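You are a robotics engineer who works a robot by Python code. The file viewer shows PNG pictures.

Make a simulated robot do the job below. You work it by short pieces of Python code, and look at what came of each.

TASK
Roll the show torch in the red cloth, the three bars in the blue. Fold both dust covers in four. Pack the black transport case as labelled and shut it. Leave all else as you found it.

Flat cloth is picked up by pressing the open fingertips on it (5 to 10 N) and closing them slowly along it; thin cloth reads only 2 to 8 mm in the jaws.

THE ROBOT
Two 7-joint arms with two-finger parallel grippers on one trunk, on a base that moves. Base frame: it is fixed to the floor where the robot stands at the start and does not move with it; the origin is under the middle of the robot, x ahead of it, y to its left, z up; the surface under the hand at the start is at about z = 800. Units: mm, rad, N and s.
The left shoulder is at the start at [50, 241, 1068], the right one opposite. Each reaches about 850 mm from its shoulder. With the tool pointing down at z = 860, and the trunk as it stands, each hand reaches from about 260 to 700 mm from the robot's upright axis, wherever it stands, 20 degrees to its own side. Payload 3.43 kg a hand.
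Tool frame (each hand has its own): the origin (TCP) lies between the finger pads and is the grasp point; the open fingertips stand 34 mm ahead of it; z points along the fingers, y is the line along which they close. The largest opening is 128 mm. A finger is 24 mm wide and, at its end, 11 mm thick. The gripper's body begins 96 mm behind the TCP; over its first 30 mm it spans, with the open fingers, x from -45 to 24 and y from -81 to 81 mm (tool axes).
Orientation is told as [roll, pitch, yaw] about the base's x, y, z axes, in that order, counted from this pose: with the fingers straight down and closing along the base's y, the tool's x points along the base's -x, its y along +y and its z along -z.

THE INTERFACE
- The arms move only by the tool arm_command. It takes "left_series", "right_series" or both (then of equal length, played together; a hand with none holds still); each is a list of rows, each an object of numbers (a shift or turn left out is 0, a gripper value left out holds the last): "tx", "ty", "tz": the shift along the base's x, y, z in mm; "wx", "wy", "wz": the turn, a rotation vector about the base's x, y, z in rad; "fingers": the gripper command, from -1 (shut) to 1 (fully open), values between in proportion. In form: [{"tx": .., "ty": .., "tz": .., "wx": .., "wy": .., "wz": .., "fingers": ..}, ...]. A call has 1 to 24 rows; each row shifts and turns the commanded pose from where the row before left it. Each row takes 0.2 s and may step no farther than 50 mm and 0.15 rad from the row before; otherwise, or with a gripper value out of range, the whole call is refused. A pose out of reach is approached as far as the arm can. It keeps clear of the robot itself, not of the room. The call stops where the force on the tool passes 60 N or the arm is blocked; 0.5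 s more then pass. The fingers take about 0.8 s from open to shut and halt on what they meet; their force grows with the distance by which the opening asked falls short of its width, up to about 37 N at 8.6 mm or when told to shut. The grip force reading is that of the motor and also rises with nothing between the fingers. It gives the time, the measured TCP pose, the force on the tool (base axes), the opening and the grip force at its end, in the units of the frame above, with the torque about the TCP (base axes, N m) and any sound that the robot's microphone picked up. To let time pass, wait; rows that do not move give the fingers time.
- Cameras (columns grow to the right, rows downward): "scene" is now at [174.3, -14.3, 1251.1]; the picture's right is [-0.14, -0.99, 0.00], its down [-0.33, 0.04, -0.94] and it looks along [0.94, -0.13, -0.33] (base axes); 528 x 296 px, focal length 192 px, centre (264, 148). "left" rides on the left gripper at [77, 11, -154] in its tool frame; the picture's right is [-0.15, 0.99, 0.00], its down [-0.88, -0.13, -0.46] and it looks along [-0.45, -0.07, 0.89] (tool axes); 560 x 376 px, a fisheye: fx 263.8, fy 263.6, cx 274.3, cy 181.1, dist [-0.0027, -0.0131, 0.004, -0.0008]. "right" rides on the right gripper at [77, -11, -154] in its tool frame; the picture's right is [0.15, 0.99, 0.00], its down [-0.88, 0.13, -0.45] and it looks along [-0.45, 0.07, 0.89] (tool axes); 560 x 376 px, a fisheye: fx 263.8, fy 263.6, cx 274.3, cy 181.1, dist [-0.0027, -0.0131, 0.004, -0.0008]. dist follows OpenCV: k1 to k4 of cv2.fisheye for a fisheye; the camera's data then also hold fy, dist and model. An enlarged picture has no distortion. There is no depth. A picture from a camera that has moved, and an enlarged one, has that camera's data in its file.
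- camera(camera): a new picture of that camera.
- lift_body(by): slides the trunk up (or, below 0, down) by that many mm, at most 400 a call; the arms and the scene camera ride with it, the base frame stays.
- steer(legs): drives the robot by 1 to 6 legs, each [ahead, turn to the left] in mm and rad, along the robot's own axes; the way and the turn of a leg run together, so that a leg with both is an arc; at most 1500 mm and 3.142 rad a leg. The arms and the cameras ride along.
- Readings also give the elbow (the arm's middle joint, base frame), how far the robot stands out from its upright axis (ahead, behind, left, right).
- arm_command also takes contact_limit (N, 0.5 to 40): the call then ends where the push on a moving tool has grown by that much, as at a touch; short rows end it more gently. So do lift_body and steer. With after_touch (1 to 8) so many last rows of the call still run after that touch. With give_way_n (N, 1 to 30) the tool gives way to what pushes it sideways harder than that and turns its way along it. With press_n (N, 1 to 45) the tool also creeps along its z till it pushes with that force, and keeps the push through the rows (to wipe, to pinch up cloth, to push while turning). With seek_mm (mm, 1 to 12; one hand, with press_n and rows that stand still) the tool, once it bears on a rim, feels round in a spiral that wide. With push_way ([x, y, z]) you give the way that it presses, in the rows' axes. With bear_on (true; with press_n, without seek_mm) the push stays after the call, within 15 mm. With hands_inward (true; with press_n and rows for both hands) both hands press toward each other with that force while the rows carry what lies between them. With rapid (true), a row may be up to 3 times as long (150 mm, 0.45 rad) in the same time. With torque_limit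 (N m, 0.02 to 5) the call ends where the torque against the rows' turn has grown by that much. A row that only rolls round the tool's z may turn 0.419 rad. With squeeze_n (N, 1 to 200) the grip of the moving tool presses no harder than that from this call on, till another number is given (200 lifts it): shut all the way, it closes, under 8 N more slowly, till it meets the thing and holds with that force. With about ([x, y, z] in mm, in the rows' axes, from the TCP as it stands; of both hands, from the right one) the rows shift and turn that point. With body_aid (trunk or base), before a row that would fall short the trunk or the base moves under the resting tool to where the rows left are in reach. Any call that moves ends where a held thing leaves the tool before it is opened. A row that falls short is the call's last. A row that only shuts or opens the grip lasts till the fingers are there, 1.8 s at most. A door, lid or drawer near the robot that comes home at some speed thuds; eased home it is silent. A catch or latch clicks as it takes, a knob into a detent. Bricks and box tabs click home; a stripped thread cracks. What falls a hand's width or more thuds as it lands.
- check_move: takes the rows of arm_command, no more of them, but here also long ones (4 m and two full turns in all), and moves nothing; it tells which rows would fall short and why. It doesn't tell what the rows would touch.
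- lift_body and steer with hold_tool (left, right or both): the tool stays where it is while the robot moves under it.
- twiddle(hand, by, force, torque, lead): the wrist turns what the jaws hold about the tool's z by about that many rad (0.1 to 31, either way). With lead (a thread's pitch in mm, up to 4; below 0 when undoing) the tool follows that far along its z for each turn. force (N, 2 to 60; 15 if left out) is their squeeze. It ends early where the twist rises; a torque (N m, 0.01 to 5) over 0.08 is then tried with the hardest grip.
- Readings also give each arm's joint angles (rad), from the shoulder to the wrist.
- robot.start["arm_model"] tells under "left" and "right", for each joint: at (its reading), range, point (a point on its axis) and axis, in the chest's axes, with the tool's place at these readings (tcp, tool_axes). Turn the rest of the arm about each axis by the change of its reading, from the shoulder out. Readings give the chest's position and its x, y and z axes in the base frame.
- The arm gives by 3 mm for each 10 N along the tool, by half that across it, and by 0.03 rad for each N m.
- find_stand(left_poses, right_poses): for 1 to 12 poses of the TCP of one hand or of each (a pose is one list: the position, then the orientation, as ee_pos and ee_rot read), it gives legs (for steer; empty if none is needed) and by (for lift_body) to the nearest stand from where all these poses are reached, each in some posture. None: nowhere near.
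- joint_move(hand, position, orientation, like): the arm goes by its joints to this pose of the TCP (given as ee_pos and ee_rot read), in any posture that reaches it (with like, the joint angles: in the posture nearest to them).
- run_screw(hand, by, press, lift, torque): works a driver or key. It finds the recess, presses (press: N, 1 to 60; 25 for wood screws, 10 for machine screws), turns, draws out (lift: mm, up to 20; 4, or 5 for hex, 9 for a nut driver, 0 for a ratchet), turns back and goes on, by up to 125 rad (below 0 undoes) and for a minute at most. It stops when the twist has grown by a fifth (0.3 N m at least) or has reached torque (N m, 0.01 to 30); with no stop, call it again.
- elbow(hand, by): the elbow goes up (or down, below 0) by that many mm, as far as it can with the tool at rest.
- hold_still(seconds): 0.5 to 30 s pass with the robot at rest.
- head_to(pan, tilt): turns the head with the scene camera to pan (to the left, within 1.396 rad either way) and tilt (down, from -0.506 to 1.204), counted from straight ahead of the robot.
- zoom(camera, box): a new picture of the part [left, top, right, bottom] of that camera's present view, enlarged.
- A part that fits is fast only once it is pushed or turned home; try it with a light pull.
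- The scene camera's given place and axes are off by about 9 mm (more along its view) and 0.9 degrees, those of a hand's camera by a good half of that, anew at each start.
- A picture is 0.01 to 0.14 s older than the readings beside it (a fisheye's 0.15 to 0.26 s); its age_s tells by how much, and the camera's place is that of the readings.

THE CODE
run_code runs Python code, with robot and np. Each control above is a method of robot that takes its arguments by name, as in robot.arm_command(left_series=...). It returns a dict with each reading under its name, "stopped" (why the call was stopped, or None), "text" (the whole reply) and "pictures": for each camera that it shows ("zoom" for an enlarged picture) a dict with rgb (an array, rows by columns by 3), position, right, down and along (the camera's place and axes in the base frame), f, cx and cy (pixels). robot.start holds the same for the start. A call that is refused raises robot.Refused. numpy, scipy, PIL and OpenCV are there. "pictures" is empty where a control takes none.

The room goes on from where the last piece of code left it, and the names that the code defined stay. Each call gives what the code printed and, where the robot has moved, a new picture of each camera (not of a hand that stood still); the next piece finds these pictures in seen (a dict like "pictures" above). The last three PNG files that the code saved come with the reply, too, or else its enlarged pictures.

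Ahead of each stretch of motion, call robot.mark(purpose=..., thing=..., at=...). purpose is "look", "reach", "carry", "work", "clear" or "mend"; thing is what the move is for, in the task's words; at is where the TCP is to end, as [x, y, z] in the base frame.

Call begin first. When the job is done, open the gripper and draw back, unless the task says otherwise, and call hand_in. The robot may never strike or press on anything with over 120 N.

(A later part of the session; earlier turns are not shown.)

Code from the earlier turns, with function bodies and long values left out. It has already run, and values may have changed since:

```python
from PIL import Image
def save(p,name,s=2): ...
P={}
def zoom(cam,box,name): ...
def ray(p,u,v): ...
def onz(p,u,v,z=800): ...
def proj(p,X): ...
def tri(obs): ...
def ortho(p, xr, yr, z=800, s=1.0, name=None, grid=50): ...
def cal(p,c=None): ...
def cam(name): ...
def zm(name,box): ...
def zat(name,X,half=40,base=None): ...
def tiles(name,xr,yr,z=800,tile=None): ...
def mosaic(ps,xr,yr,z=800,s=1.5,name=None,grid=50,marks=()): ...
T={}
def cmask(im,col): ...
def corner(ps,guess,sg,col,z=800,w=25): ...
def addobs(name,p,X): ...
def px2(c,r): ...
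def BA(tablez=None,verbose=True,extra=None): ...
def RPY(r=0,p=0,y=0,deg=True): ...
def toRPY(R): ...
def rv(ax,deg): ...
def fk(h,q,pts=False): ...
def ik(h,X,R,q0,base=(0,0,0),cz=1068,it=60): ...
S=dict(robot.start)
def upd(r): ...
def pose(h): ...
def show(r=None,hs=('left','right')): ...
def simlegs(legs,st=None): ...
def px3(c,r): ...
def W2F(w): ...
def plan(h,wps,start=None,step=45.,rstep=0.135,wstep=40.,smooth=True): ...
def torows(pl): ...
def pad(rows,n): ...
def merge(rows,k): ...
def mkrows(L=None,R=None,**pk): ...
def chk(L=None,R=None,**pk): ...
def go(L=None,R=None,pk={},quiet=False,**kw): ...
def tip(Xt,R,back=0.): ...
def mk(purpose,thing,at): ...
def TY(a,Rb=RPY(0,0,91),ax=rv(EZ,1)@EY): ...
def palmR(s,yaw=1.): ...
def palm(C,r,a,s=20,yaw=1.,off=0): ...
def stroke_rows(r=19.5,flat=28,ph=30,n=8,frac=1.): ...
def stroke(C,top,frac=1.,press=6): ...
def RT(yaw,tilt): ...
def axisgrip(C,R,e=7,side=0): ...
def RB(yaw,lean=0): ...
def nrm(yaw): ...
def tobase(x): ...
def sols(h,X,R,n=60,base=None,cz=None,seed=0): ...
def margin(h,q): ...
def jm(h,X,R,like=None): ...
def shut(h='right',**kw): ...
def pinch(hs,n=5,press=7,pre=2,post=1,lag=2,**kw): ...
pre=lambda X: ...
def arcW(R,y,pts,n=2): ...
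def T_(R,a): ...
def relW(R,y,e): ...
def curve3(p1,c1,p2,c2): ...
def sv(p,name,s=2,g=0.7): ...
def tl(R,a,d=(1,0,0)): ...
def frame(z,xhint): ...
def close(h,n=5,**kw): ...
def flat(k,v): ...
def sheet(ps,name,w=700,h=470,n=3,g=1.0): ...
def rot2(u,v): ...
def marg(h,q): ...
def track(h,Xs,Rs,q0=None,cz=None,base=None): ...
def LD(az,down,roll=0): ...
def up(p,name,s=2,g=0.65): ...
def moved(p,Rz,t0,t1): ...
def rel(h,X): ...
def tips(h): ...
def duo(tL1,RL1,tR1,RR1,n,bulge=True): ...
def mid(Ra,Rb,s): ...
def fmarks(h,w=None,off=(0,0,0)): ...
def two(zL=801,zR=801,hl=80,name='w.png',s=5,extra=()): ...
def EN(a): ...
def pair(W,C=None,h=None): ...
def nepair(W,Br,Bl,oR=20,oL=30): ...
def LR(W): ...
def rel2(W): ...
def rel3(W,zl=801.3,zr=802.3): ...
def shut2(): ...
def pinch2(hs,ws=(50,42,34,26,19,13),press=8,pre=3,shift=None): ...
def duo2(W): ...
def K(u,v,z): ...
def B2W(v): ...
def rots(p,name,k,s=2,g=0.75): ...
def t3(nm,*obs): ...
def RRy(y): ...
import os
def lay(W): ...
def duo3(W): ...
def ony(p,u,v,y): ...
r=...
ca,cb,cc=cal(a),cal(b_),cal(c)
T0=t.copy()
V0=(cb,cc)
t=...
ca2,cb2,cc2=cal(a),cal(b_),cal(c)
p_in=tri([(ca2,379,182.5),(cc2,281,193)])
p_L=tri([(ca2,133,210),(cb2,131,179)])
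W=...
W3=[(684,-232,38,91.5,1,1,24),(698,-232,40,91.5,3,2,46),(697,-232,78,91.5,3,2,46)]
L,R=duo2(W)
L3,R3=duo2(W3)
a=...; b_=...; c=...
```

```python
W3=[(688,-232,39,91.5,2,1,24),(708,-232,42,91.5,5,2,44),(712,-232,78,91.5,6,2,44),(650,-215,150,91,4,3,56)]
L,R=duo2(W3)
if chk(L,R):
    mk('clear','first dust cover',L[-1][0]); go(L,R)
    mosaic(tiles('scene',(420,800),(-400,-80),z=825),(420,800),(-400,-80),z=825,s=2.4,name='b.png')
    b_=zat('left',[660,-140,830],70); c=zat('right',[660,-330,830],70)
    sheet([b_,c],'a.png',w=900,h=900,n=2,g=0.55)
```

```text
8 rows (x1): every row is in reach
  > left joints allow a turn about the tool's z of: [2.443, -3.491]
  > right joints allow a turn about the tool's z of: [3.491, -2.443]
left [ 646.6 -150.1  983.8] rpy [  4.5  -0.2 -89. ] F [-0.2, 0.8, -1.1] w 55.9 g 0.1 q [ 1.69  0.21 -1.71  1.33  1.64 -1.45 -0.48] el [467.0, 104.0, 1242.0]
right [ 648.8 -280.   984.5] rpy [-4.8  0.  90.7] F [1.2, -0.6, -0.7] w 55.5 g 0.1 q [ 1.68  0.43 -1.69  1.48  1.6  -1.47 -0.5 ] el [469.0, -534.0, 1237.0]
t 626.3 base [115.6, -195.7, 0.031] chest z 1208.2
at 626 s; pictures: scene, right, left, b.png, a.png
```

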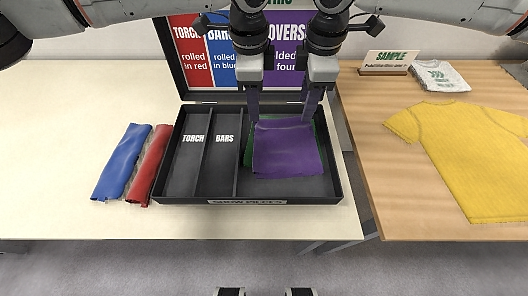

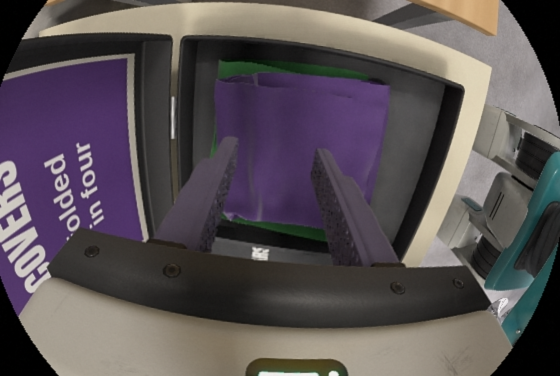

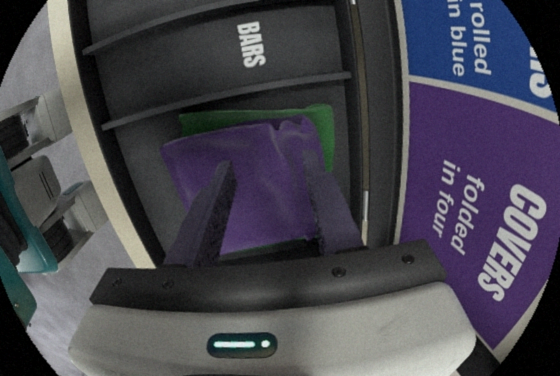

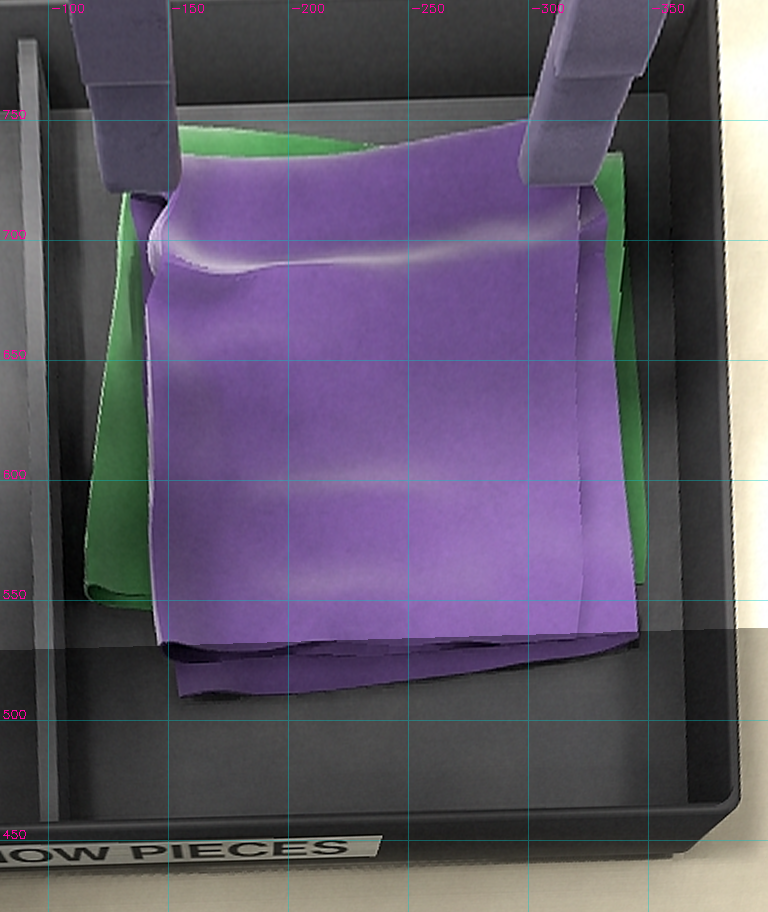

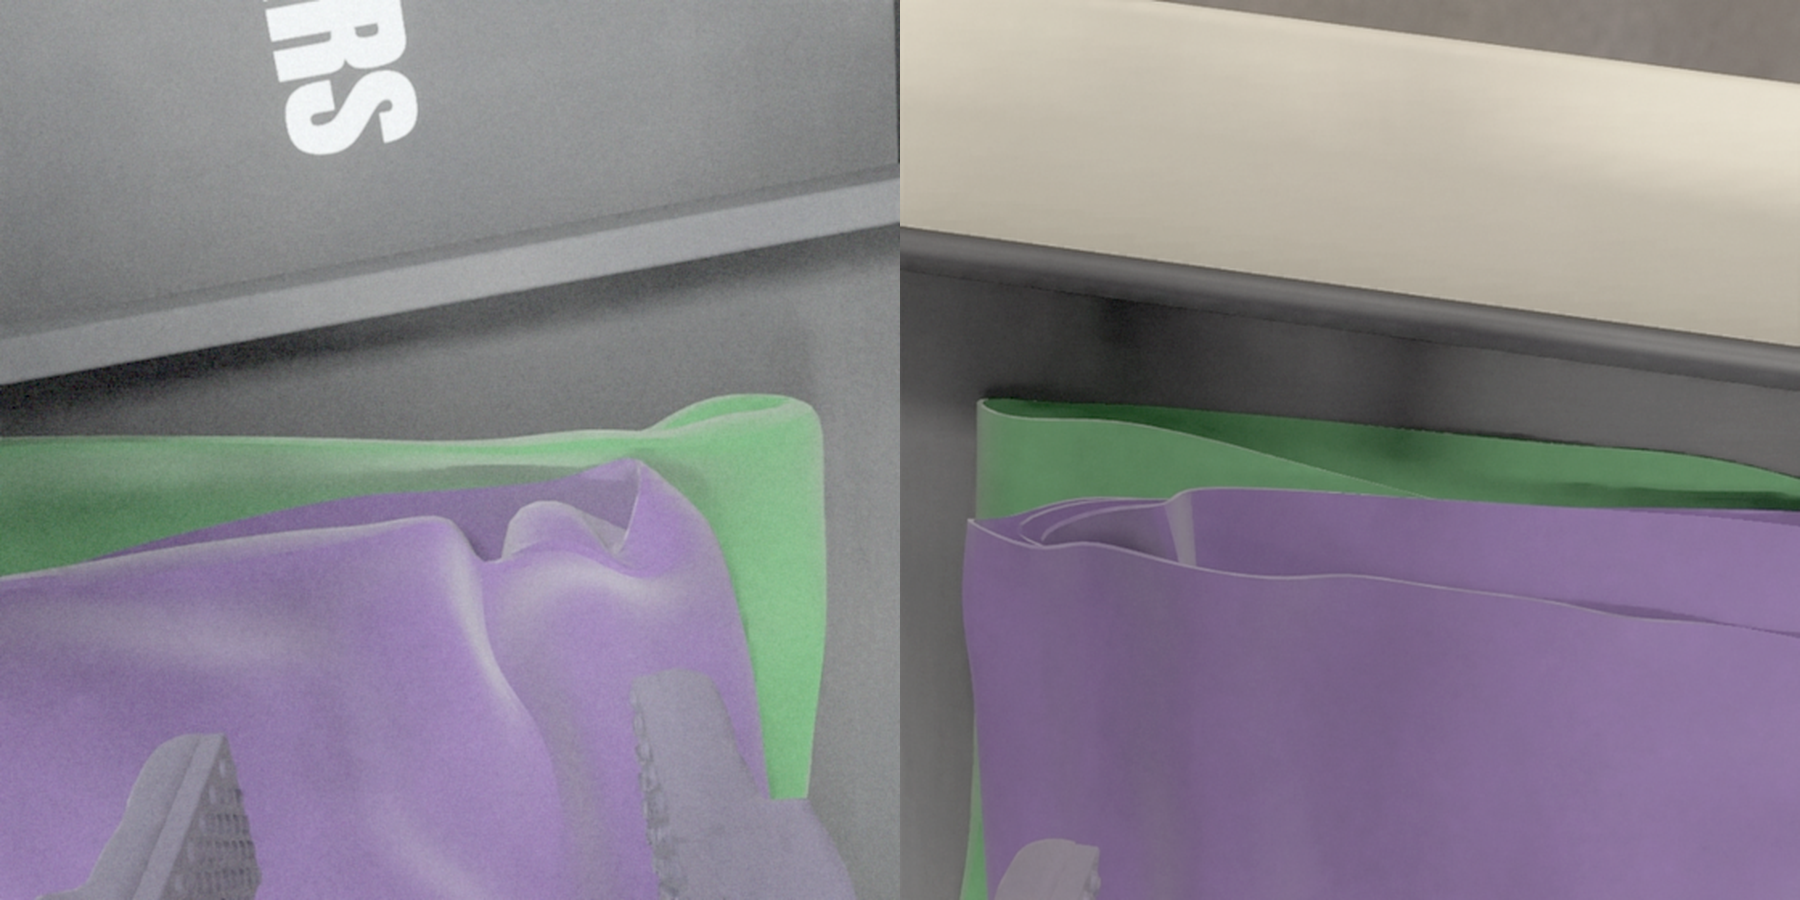

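```python
mosaic(tiles('scene',(380,800),(-130,340),z=825),(380,800),(-130,340),z=825,s=2.4,name='b.png',grid=50)
sc=cam('scene'); a=zat('scene',[470,200,820],22,sc); sv(a,'a.png',s=2,g=0.6)
c=zat('left',[570,200,820],75); sv(c,'c.png',s=2,g=0.6)
```

```text
at 626 s; pictures: b.png, a.png, c.png
```

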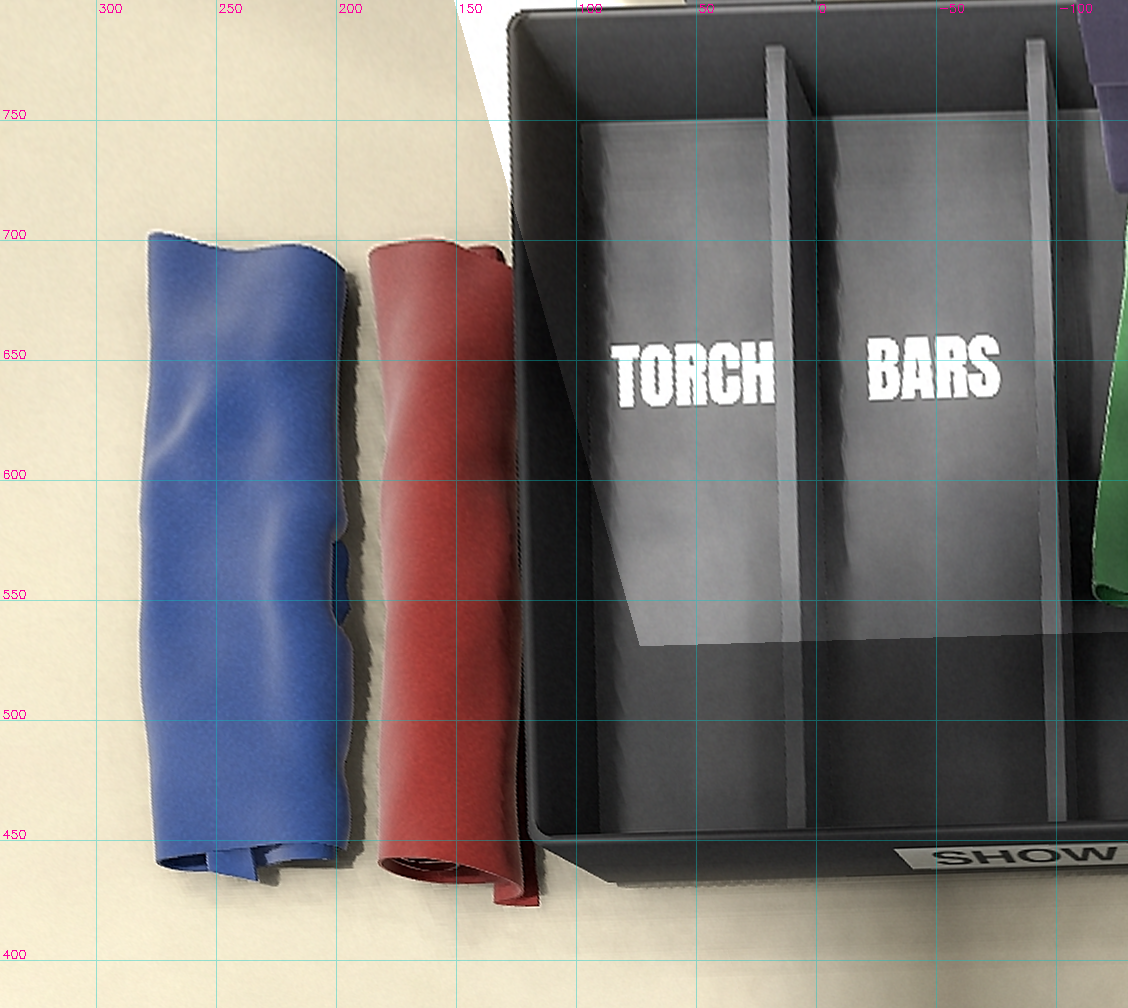

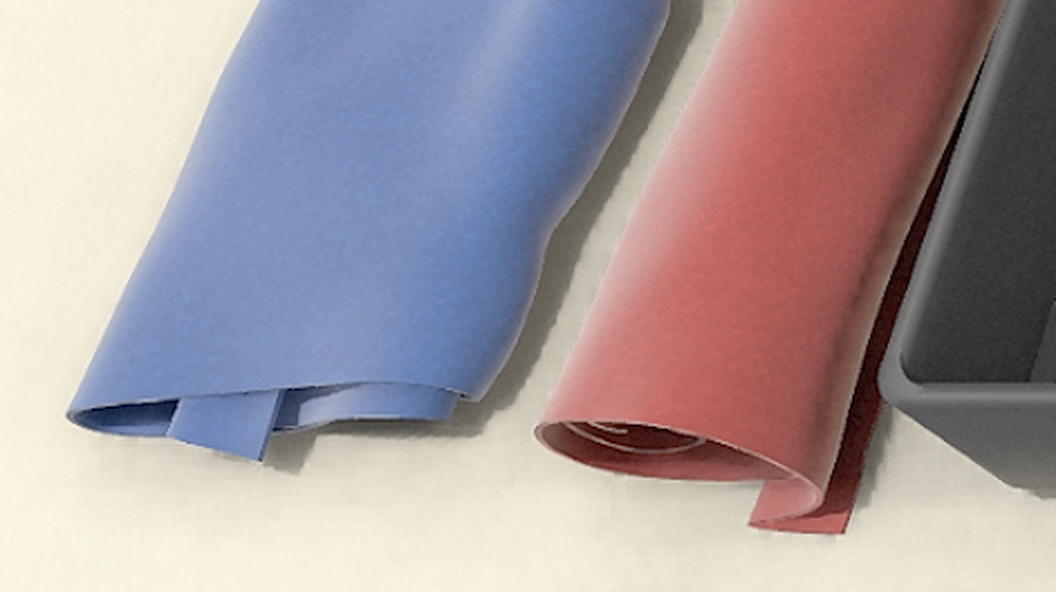

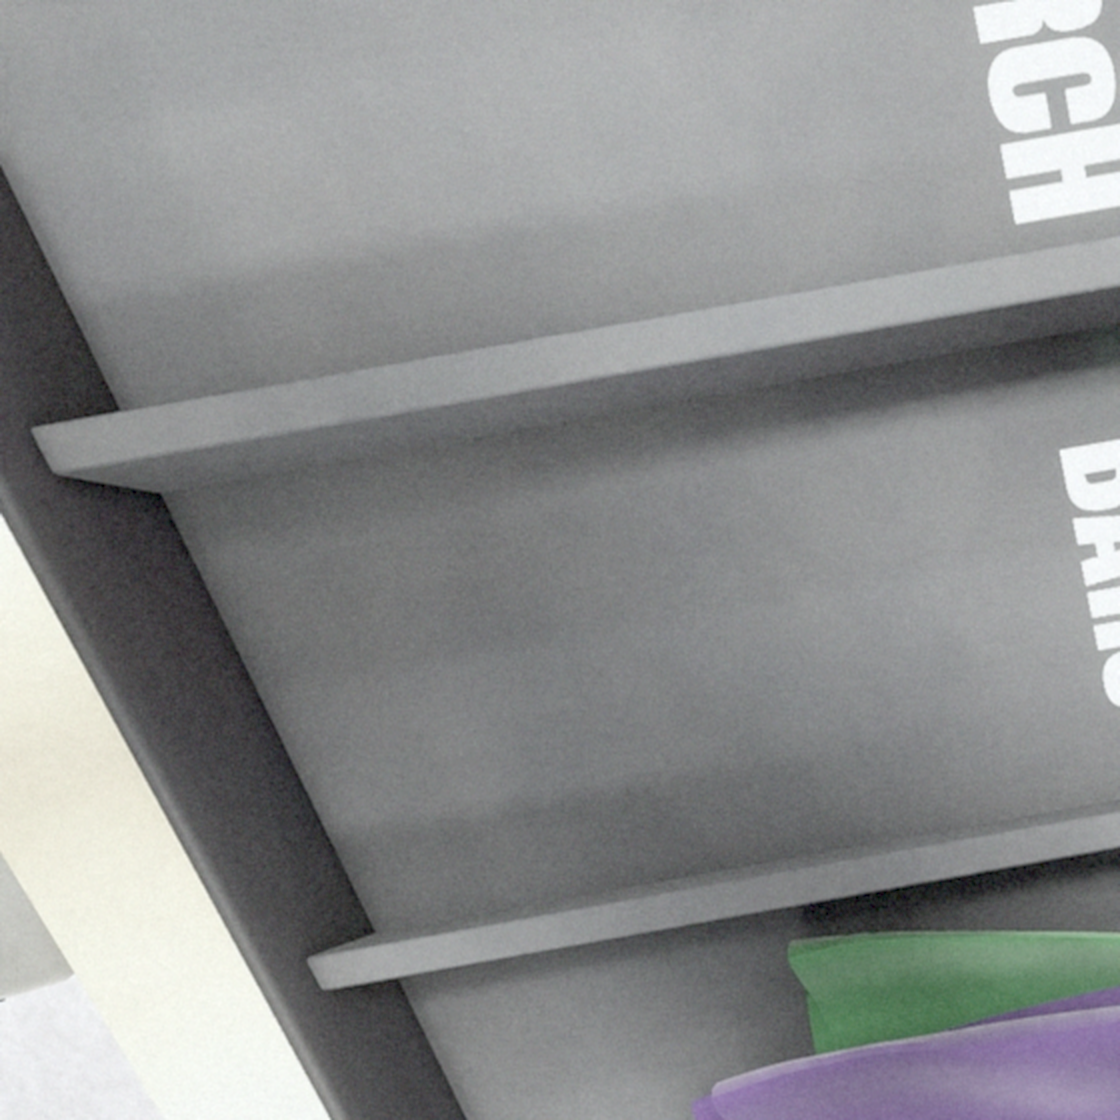

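```python
R0=RPY(0,0,1)
Lw=[(tip([600,60,950],mid(pose('left')[1],R0,.55)),mid(pose('left')[1],R0,.55),80,6),(tip([570,246,890],R0),R0,96,6)]
if chk(Lw+[(tip([570,246,806],R0),R0,96)]):
    mk('reach','bars rolled in blue',tip([570,246,806],R0)); go(Lw)
    mosaic(tiles('left',(400,760),(80,330),z=815),(400,760),(80,330),z=815,s=3,name='b.png',grid=20,marks=fmarks('left'))
    c=zat('left',[450,215,815],60); sv(c,'c.png',s=2,g=0.6)
```

```text
15 rows (x1): every row is in reach
  > left joints allow a turn about the tool's z of: [3.316, -2.618]
left [569.2 246.3 924.1] rpy [-0.2  0.   0.2] F [0.4, -0.1, 0.7] w 95.8 g 0.0 q [ 1.66  1.19 -1.84  1.6   1.6  -1.38  0.37] el [287.0, 334.0, 1215.0]
t 629.4 base [115.7, -195.7, 0.031] chest z 1208.4
at 629 s; pictures: scene, left, b.png, c.png
```

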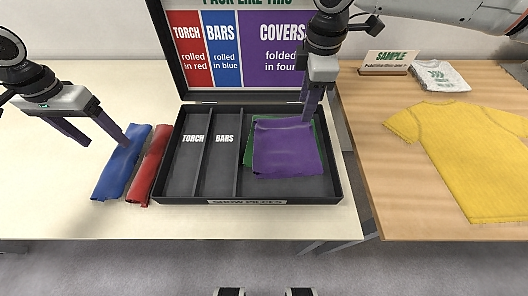

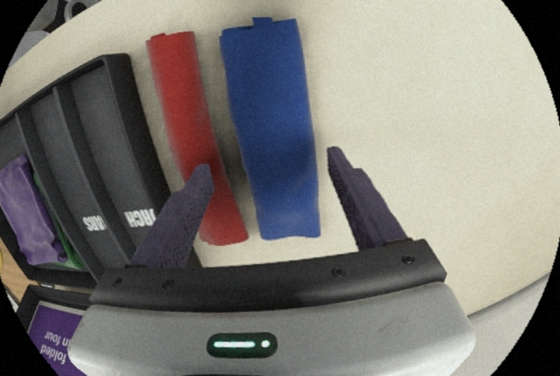

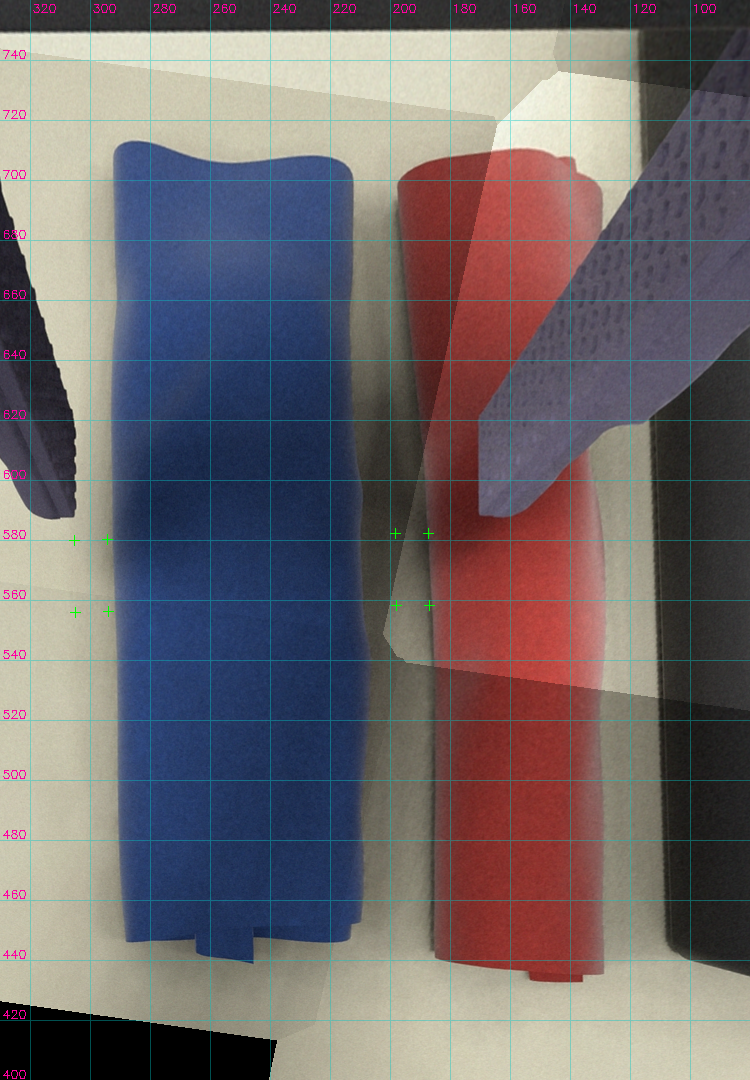

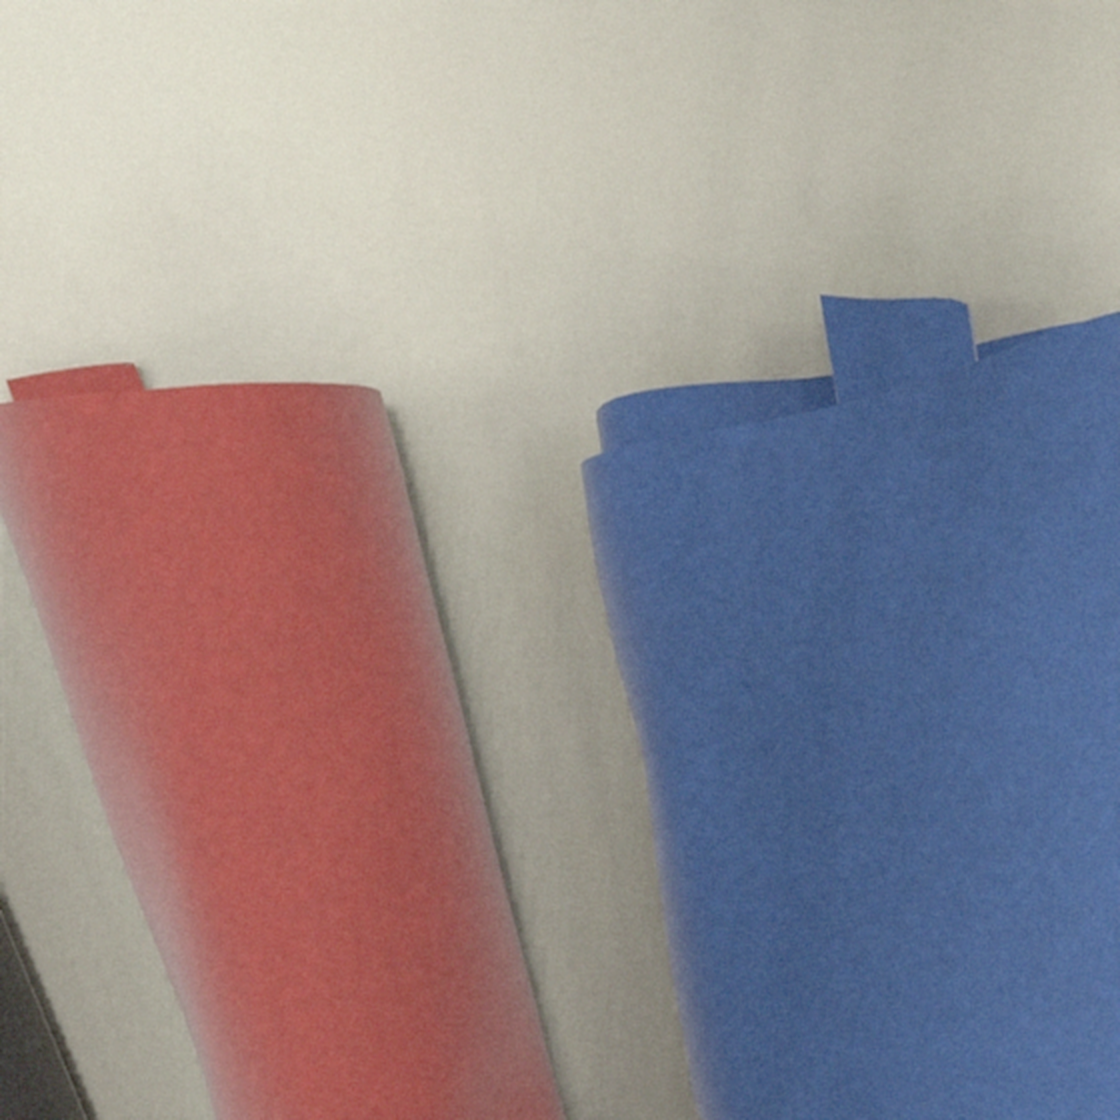

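```python
ims=[]
for nm in ('scene','left','right'):
    mosaic(tiles(nm,(440,780),(-120,120),z=841),(440,780),(-120,120),z=841,s=2.6,name='tmp.png',grid=20); ims.append(np.asarray(Image.open('tmp.png')))
os.remove('tmp.png')
Image.fromarray((255*(np.concatenate(ims,1)/255.)**0.6).astype(np.uint8)).save('a.png')
a=zat('scene',tips('left')+[0,0,25],26); sv(a,'b.png',s=2,g=0.6)
```

```text
at 629 s; pictures: a.png, b.png
```

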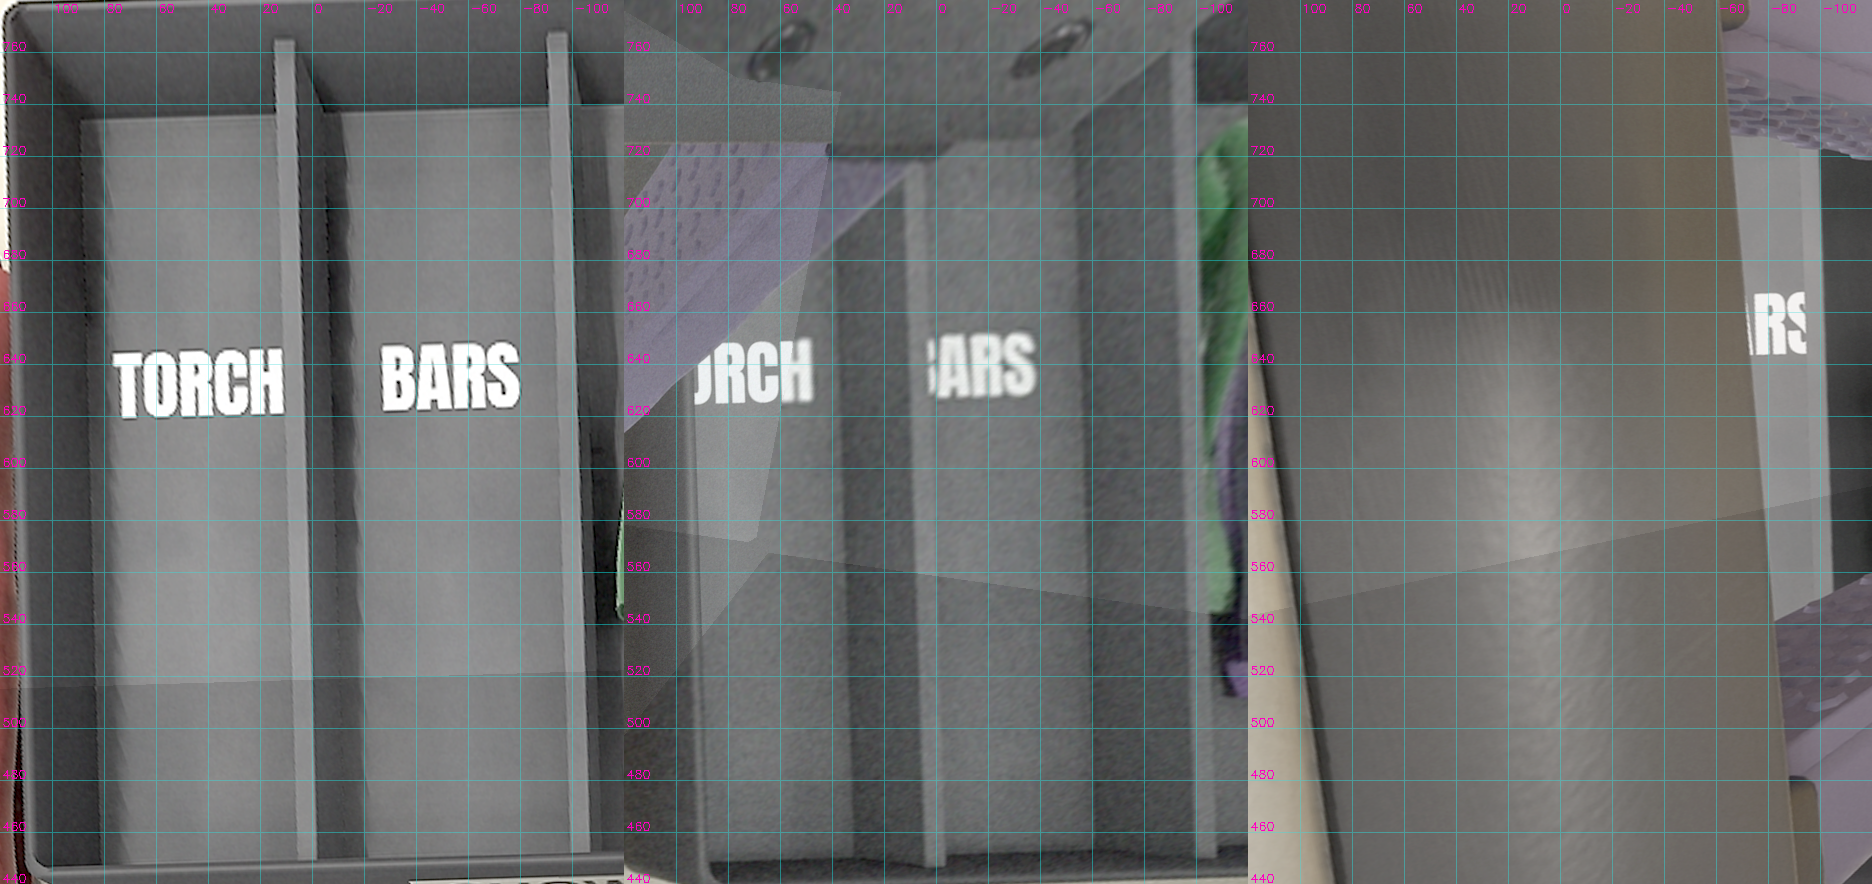

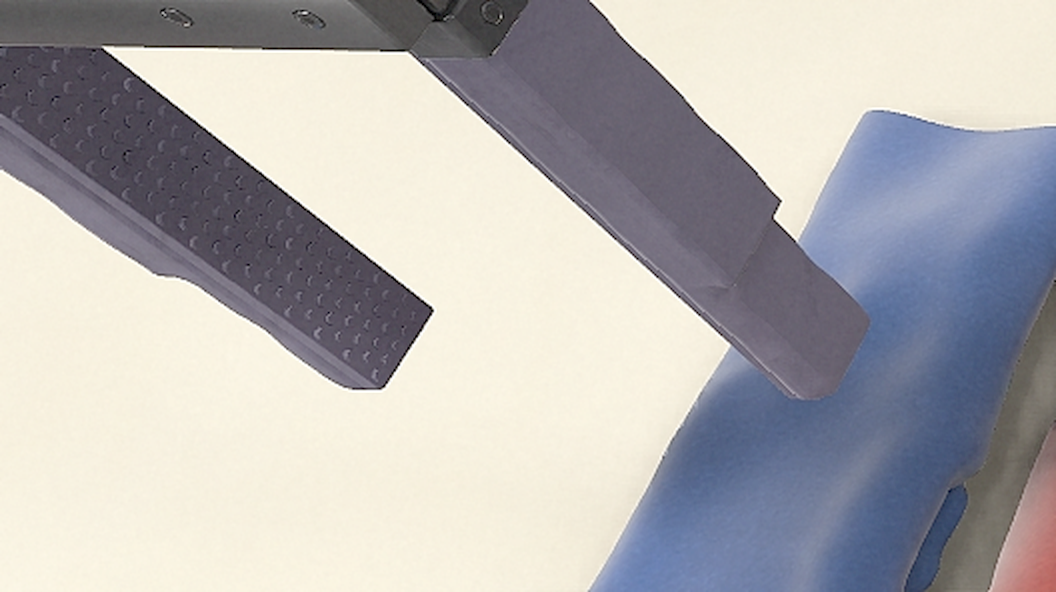

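```python
R0=RPY(0,0,0.3)
Lw=[(tip([572,251,850],R0),R0,94,2),(tip([572,251,805],R0),R0,94,3)]
mk('reach','bars rolled in blue',Lw[-1][0]); go(Lw)
shut('left',squeeze_n=10)
c=zat('left',[540,250,815],110); a=zat('scene',[570,250,820],40); sheet([c,a],'a.png',w=950,h=800,n=2,g=0.6)
```

```text
> left joints allow a turn about the tool's z of: [3.316, -2.618]
left [572.4 250.5 838.7] rpy [-0.1  0.1 -0.4] F [0.6, -0.5, 0.9] w 92.7 g 0.0 q [ 1.48  1.12 -1.89  1.48  1.57 -1.17  0.33] el [306.0, 324.0, 1192.0]
t 631.0 base [115.6, -195.7, 0.031] chest z 1211.1
  > left joints allow a turn about the tool's z of: [3.316, -2.618]
left [572.7 250.8 838.9] rpy [ 0.1  0.1 -0.3] F [0.2, 2.7, 1.2] w 66.1 g 7.5 q [ 1.48  1.12 -1.89  1.48  1.57 -1.17  0.34] el [306.0, 324.0, 1192.0]
t 633.4 base [115.6, -195.7, 0.031] chest z 1211.1
at 633 s; pictures: scene, left, a.png
```

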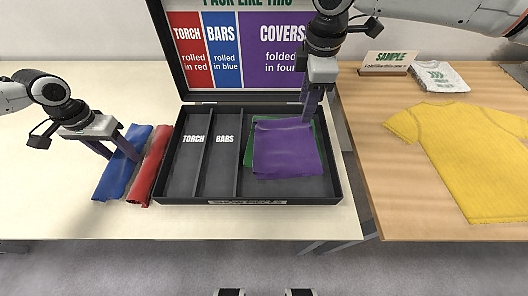

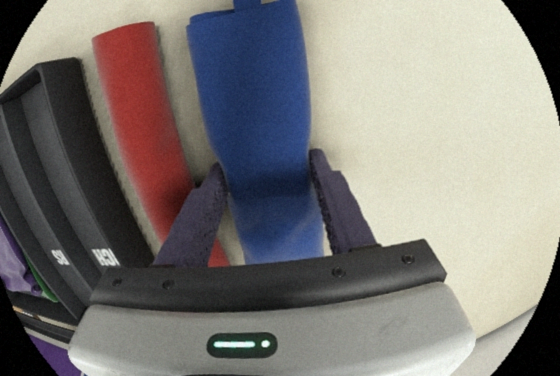

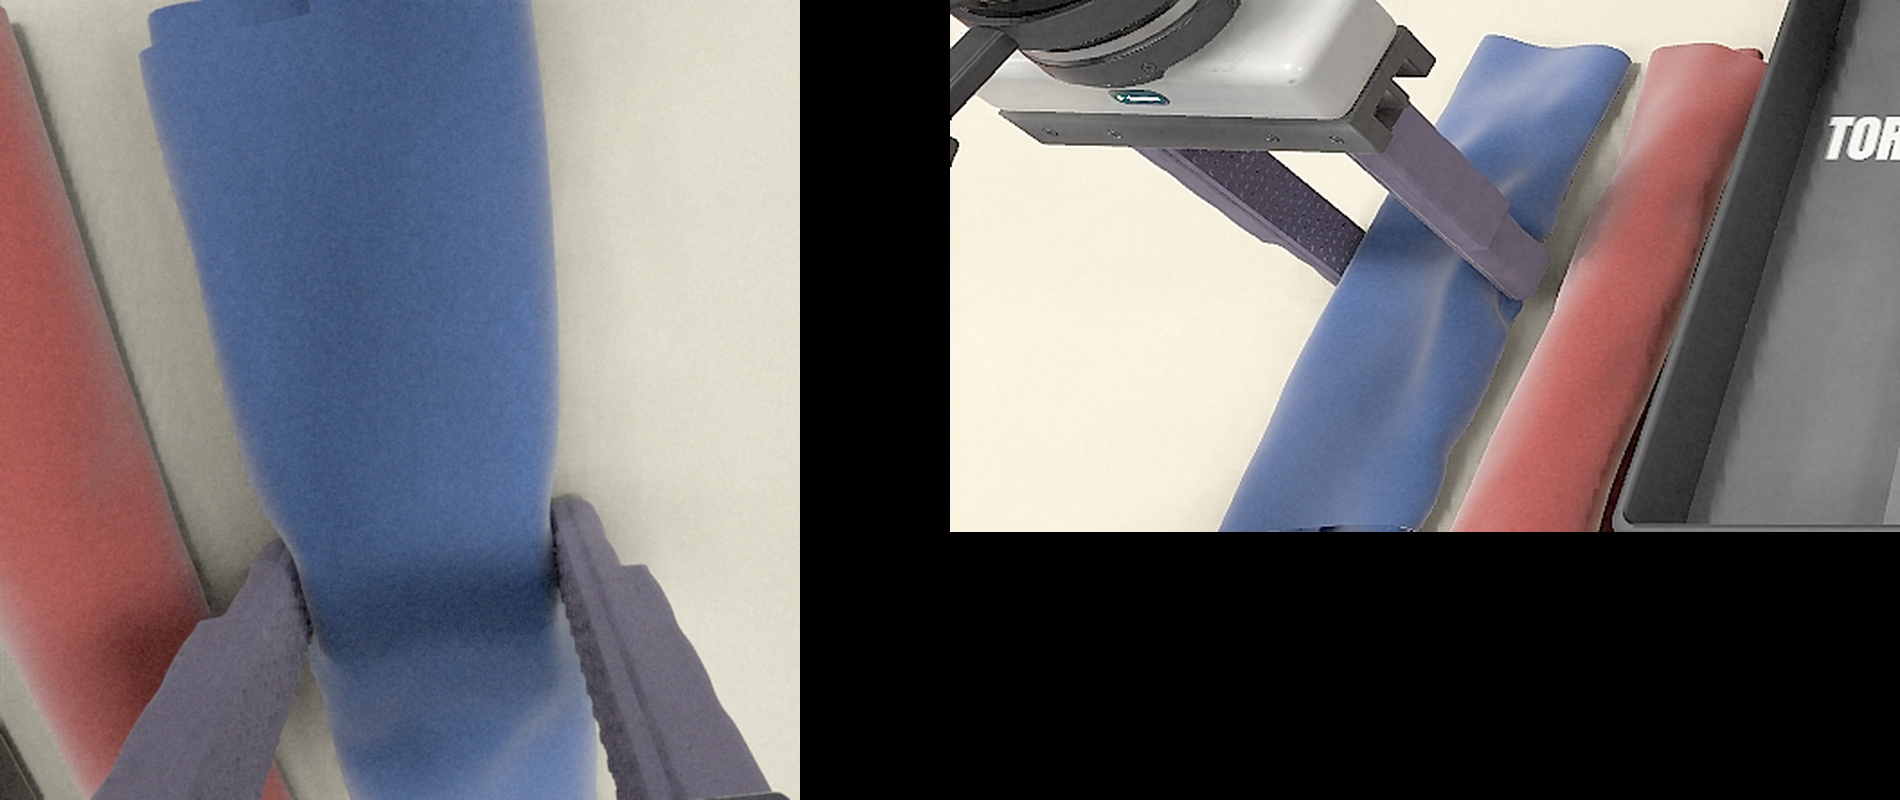

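```python
Lw=[(tip([573,251,825],R0),R0,None,2),(tip([578,248,905],R0),R0,None,4)]
mk('carry','bars rolled in blue',[604,-47,850]); go(Lw)
a=zat('scene',[570,245,890],42); c=zat('left',[520,245,900],120); sheet([a,c],'a.png',w=1056,h=800,n=2,g=0.6)
print(S['left_torque'])
```

```text
STOPPED: stopped in row 5 (left hand): the held thing left the tool; the commanded pose is now the measured one
  > left joints allow a turn about the tool's z of: [3.316, -2.618]
  > stopped in row 5 (left hand): the held thing left the tool; the commanded pose is now the measured one
left [574.3 250.  892.7] rpy [-0.1 -0.3  0.2] F [-0.8, 1.2, -0.9] w 53.6 g 0.0 q [ 1.57  1.17 -1.83  1.55  1.58 -1.3   0.35] el [294.0, 331.0, 1206.0]
t 634.6 base [115.6, -195.7, 0.031] chest z 1211.1
[-0.2, -0.19, -0.06]
at 635 s; pictures: scene, left
```

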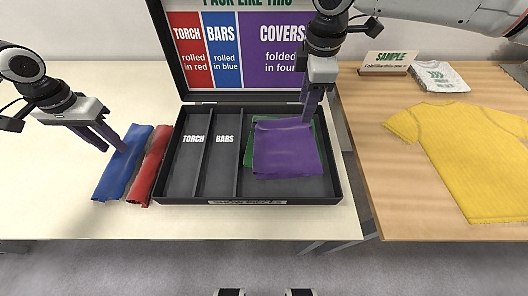

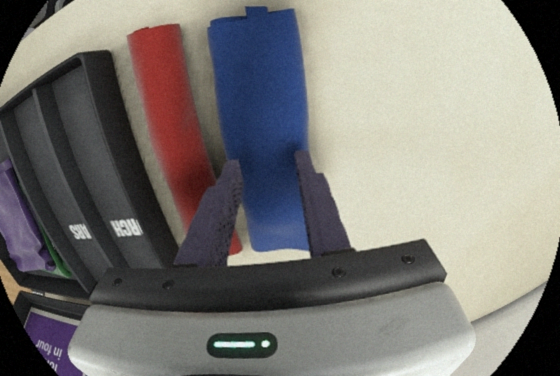

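```python
print(r['text'] if False else S['text'] if 'text' in S else '')
mosaic(tiles('left',(400,760),(110,330),z=815),(400,760),(110,330),z=815,s=3,name='b.png',grid=20,marks=fmarks('left',w=53.6))
a=zat('scene',[570,245,815],40); b_=zat('scene',[450,245,812],14); sheet([a,b_],'a.png',w=1056,h=600,n=1,g=0.6)
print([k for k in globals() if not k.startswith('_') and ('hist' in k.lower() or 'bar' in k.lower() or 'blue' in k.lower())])
import glob; print(sorted(glob.glob('*'))[:40])
```

```text
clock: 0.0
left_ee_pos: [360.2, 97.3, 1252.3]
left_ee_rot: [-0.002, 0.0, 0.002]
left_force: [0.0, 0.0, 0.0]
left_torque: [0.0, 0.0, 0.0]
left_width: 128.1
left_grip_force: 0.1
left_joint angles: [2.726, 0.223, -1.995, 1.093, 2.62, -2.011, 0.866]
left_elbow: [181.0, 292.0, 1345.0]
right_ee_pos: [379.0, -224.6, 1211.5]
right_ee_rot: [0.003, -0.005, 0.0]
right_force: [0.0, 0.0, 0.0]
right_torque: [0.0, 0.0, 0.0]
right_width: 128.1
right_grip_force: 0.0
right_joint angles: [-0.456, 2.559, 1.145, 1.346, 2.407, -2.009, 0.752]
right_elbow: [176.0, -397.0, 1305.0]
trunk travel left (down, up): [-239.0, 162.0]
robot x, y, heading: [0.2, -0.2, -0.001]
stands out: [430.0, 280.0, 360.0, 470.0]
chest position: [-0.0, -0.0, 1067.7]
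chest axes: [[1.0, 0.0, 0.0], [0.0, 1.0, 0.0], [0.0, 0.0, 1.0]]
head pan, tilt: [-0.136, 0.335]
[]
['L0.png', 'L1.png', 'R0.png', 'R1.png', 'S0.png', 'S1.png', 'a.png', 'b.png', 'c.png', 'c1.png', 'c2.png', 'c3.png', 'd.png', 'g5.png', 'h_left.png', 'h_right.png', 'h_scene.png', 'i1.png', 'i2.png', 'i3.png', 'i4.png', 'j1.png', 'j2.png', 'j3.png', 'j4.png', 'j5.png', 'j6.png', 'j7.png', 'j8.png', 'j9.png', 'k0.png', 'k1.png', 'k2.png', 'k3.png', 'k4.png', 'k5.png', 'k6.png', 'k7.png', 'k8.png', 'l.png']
at 638 s; pictures: b.png, a.png
```

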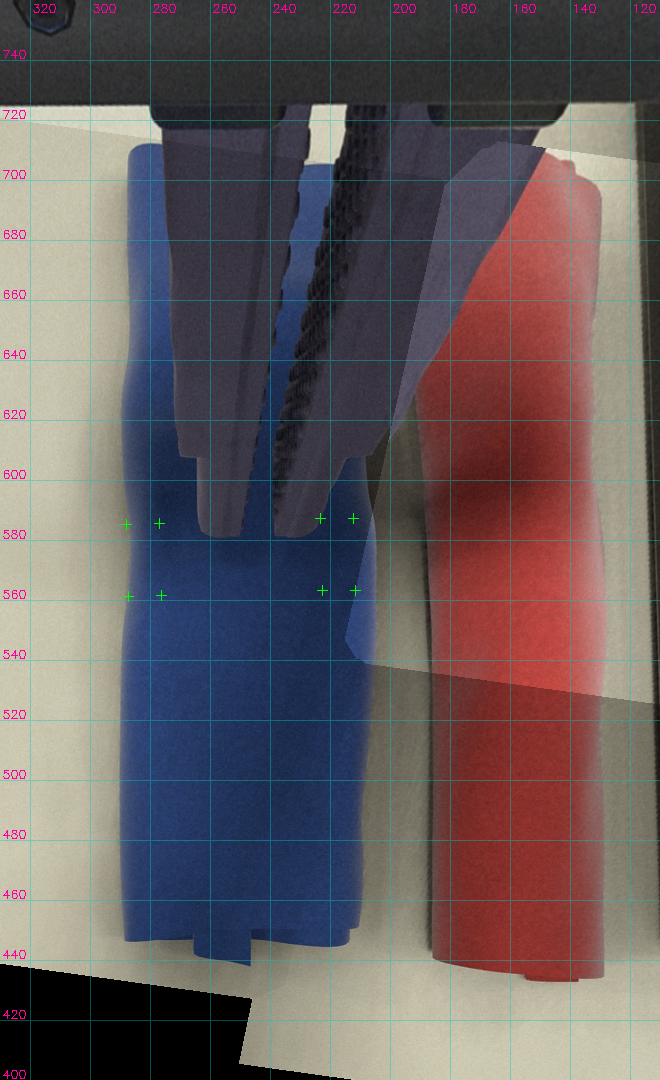

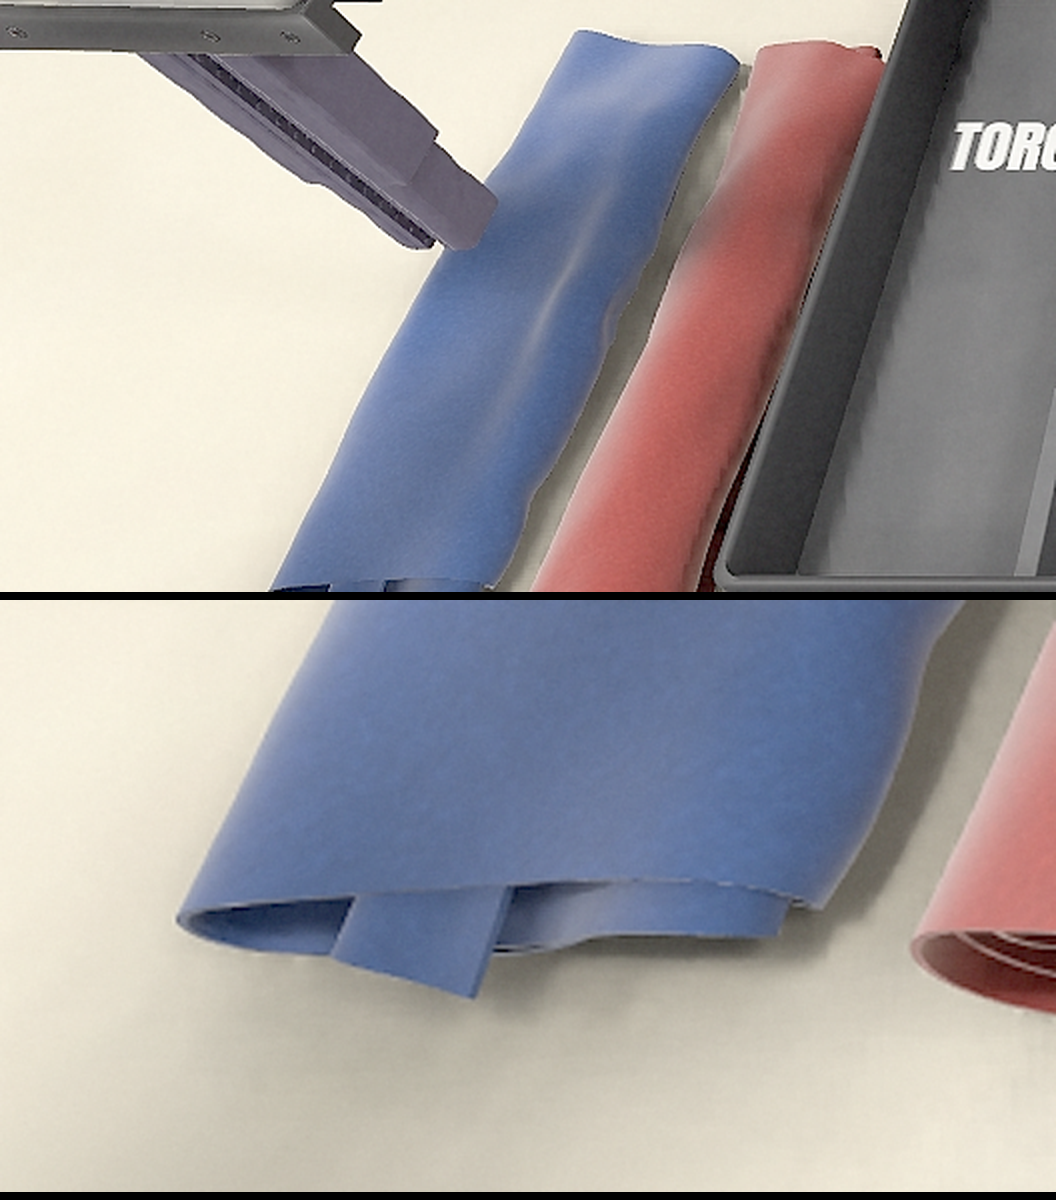

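```python
def flat(v):
    if isinstance(v,dict) and 'rgb' in v: return [v]
    if isinstance(v,dict): return [x for k in v for x in flat(v[k])]
    if isinstance(v,(list,tuple)): return [x for k in v for x in flat(k)]
    return []
items=[]
for k,v in list(P.items())+[('T_'+str(k),v) for k,v in T.items()]:
    for i,p in enumerate(flat(v)[:3]):
        im=np.asarray(p['rgb']).astype(float); blue=((im[...,2]>im[...,0]*1.6)&(im[...,2]>im[...,1]*1.25)&(im[...,2]>60)).mean()
        if blue>0.04: items.append((k,i,p,blue))
print([(k,i,round(b,2)) for k,i,p,b in items])
sel=items[:24]
sheet([x[2] for x in sel],'a.png',w=330,h=260,n=6,g=0.7)
```

```text
[('s0', 0, np.float64(0.04)), ('a', 0, np.float64(0.06)), ('b', 0, np.float64(0.08)), ('z5', 0, np.float64(0.08)), ('z6', 0, np.float64(0.06)), ('c1', 0, np.float64(0.04)), ('d', 0, np.float64(0.08)), ('T_S0', 0, np.float64(0.08)), ('T_S0', 2, np.float64(0.63)), ('T_S1', 0, np.float64(0.08)), ('T_R1', 1, np.float64(0.2)), ('T_L1', 1, np.float64(0.09)), ('T_L1', 2, np.float64(0.05)), ('T_u', 0, np.float64(0.06)), ('T_v', 1, np.float64(0.11)), ('T_vr', 1, np.float64(0.35))]
at 638 s; pictures: a.png
```

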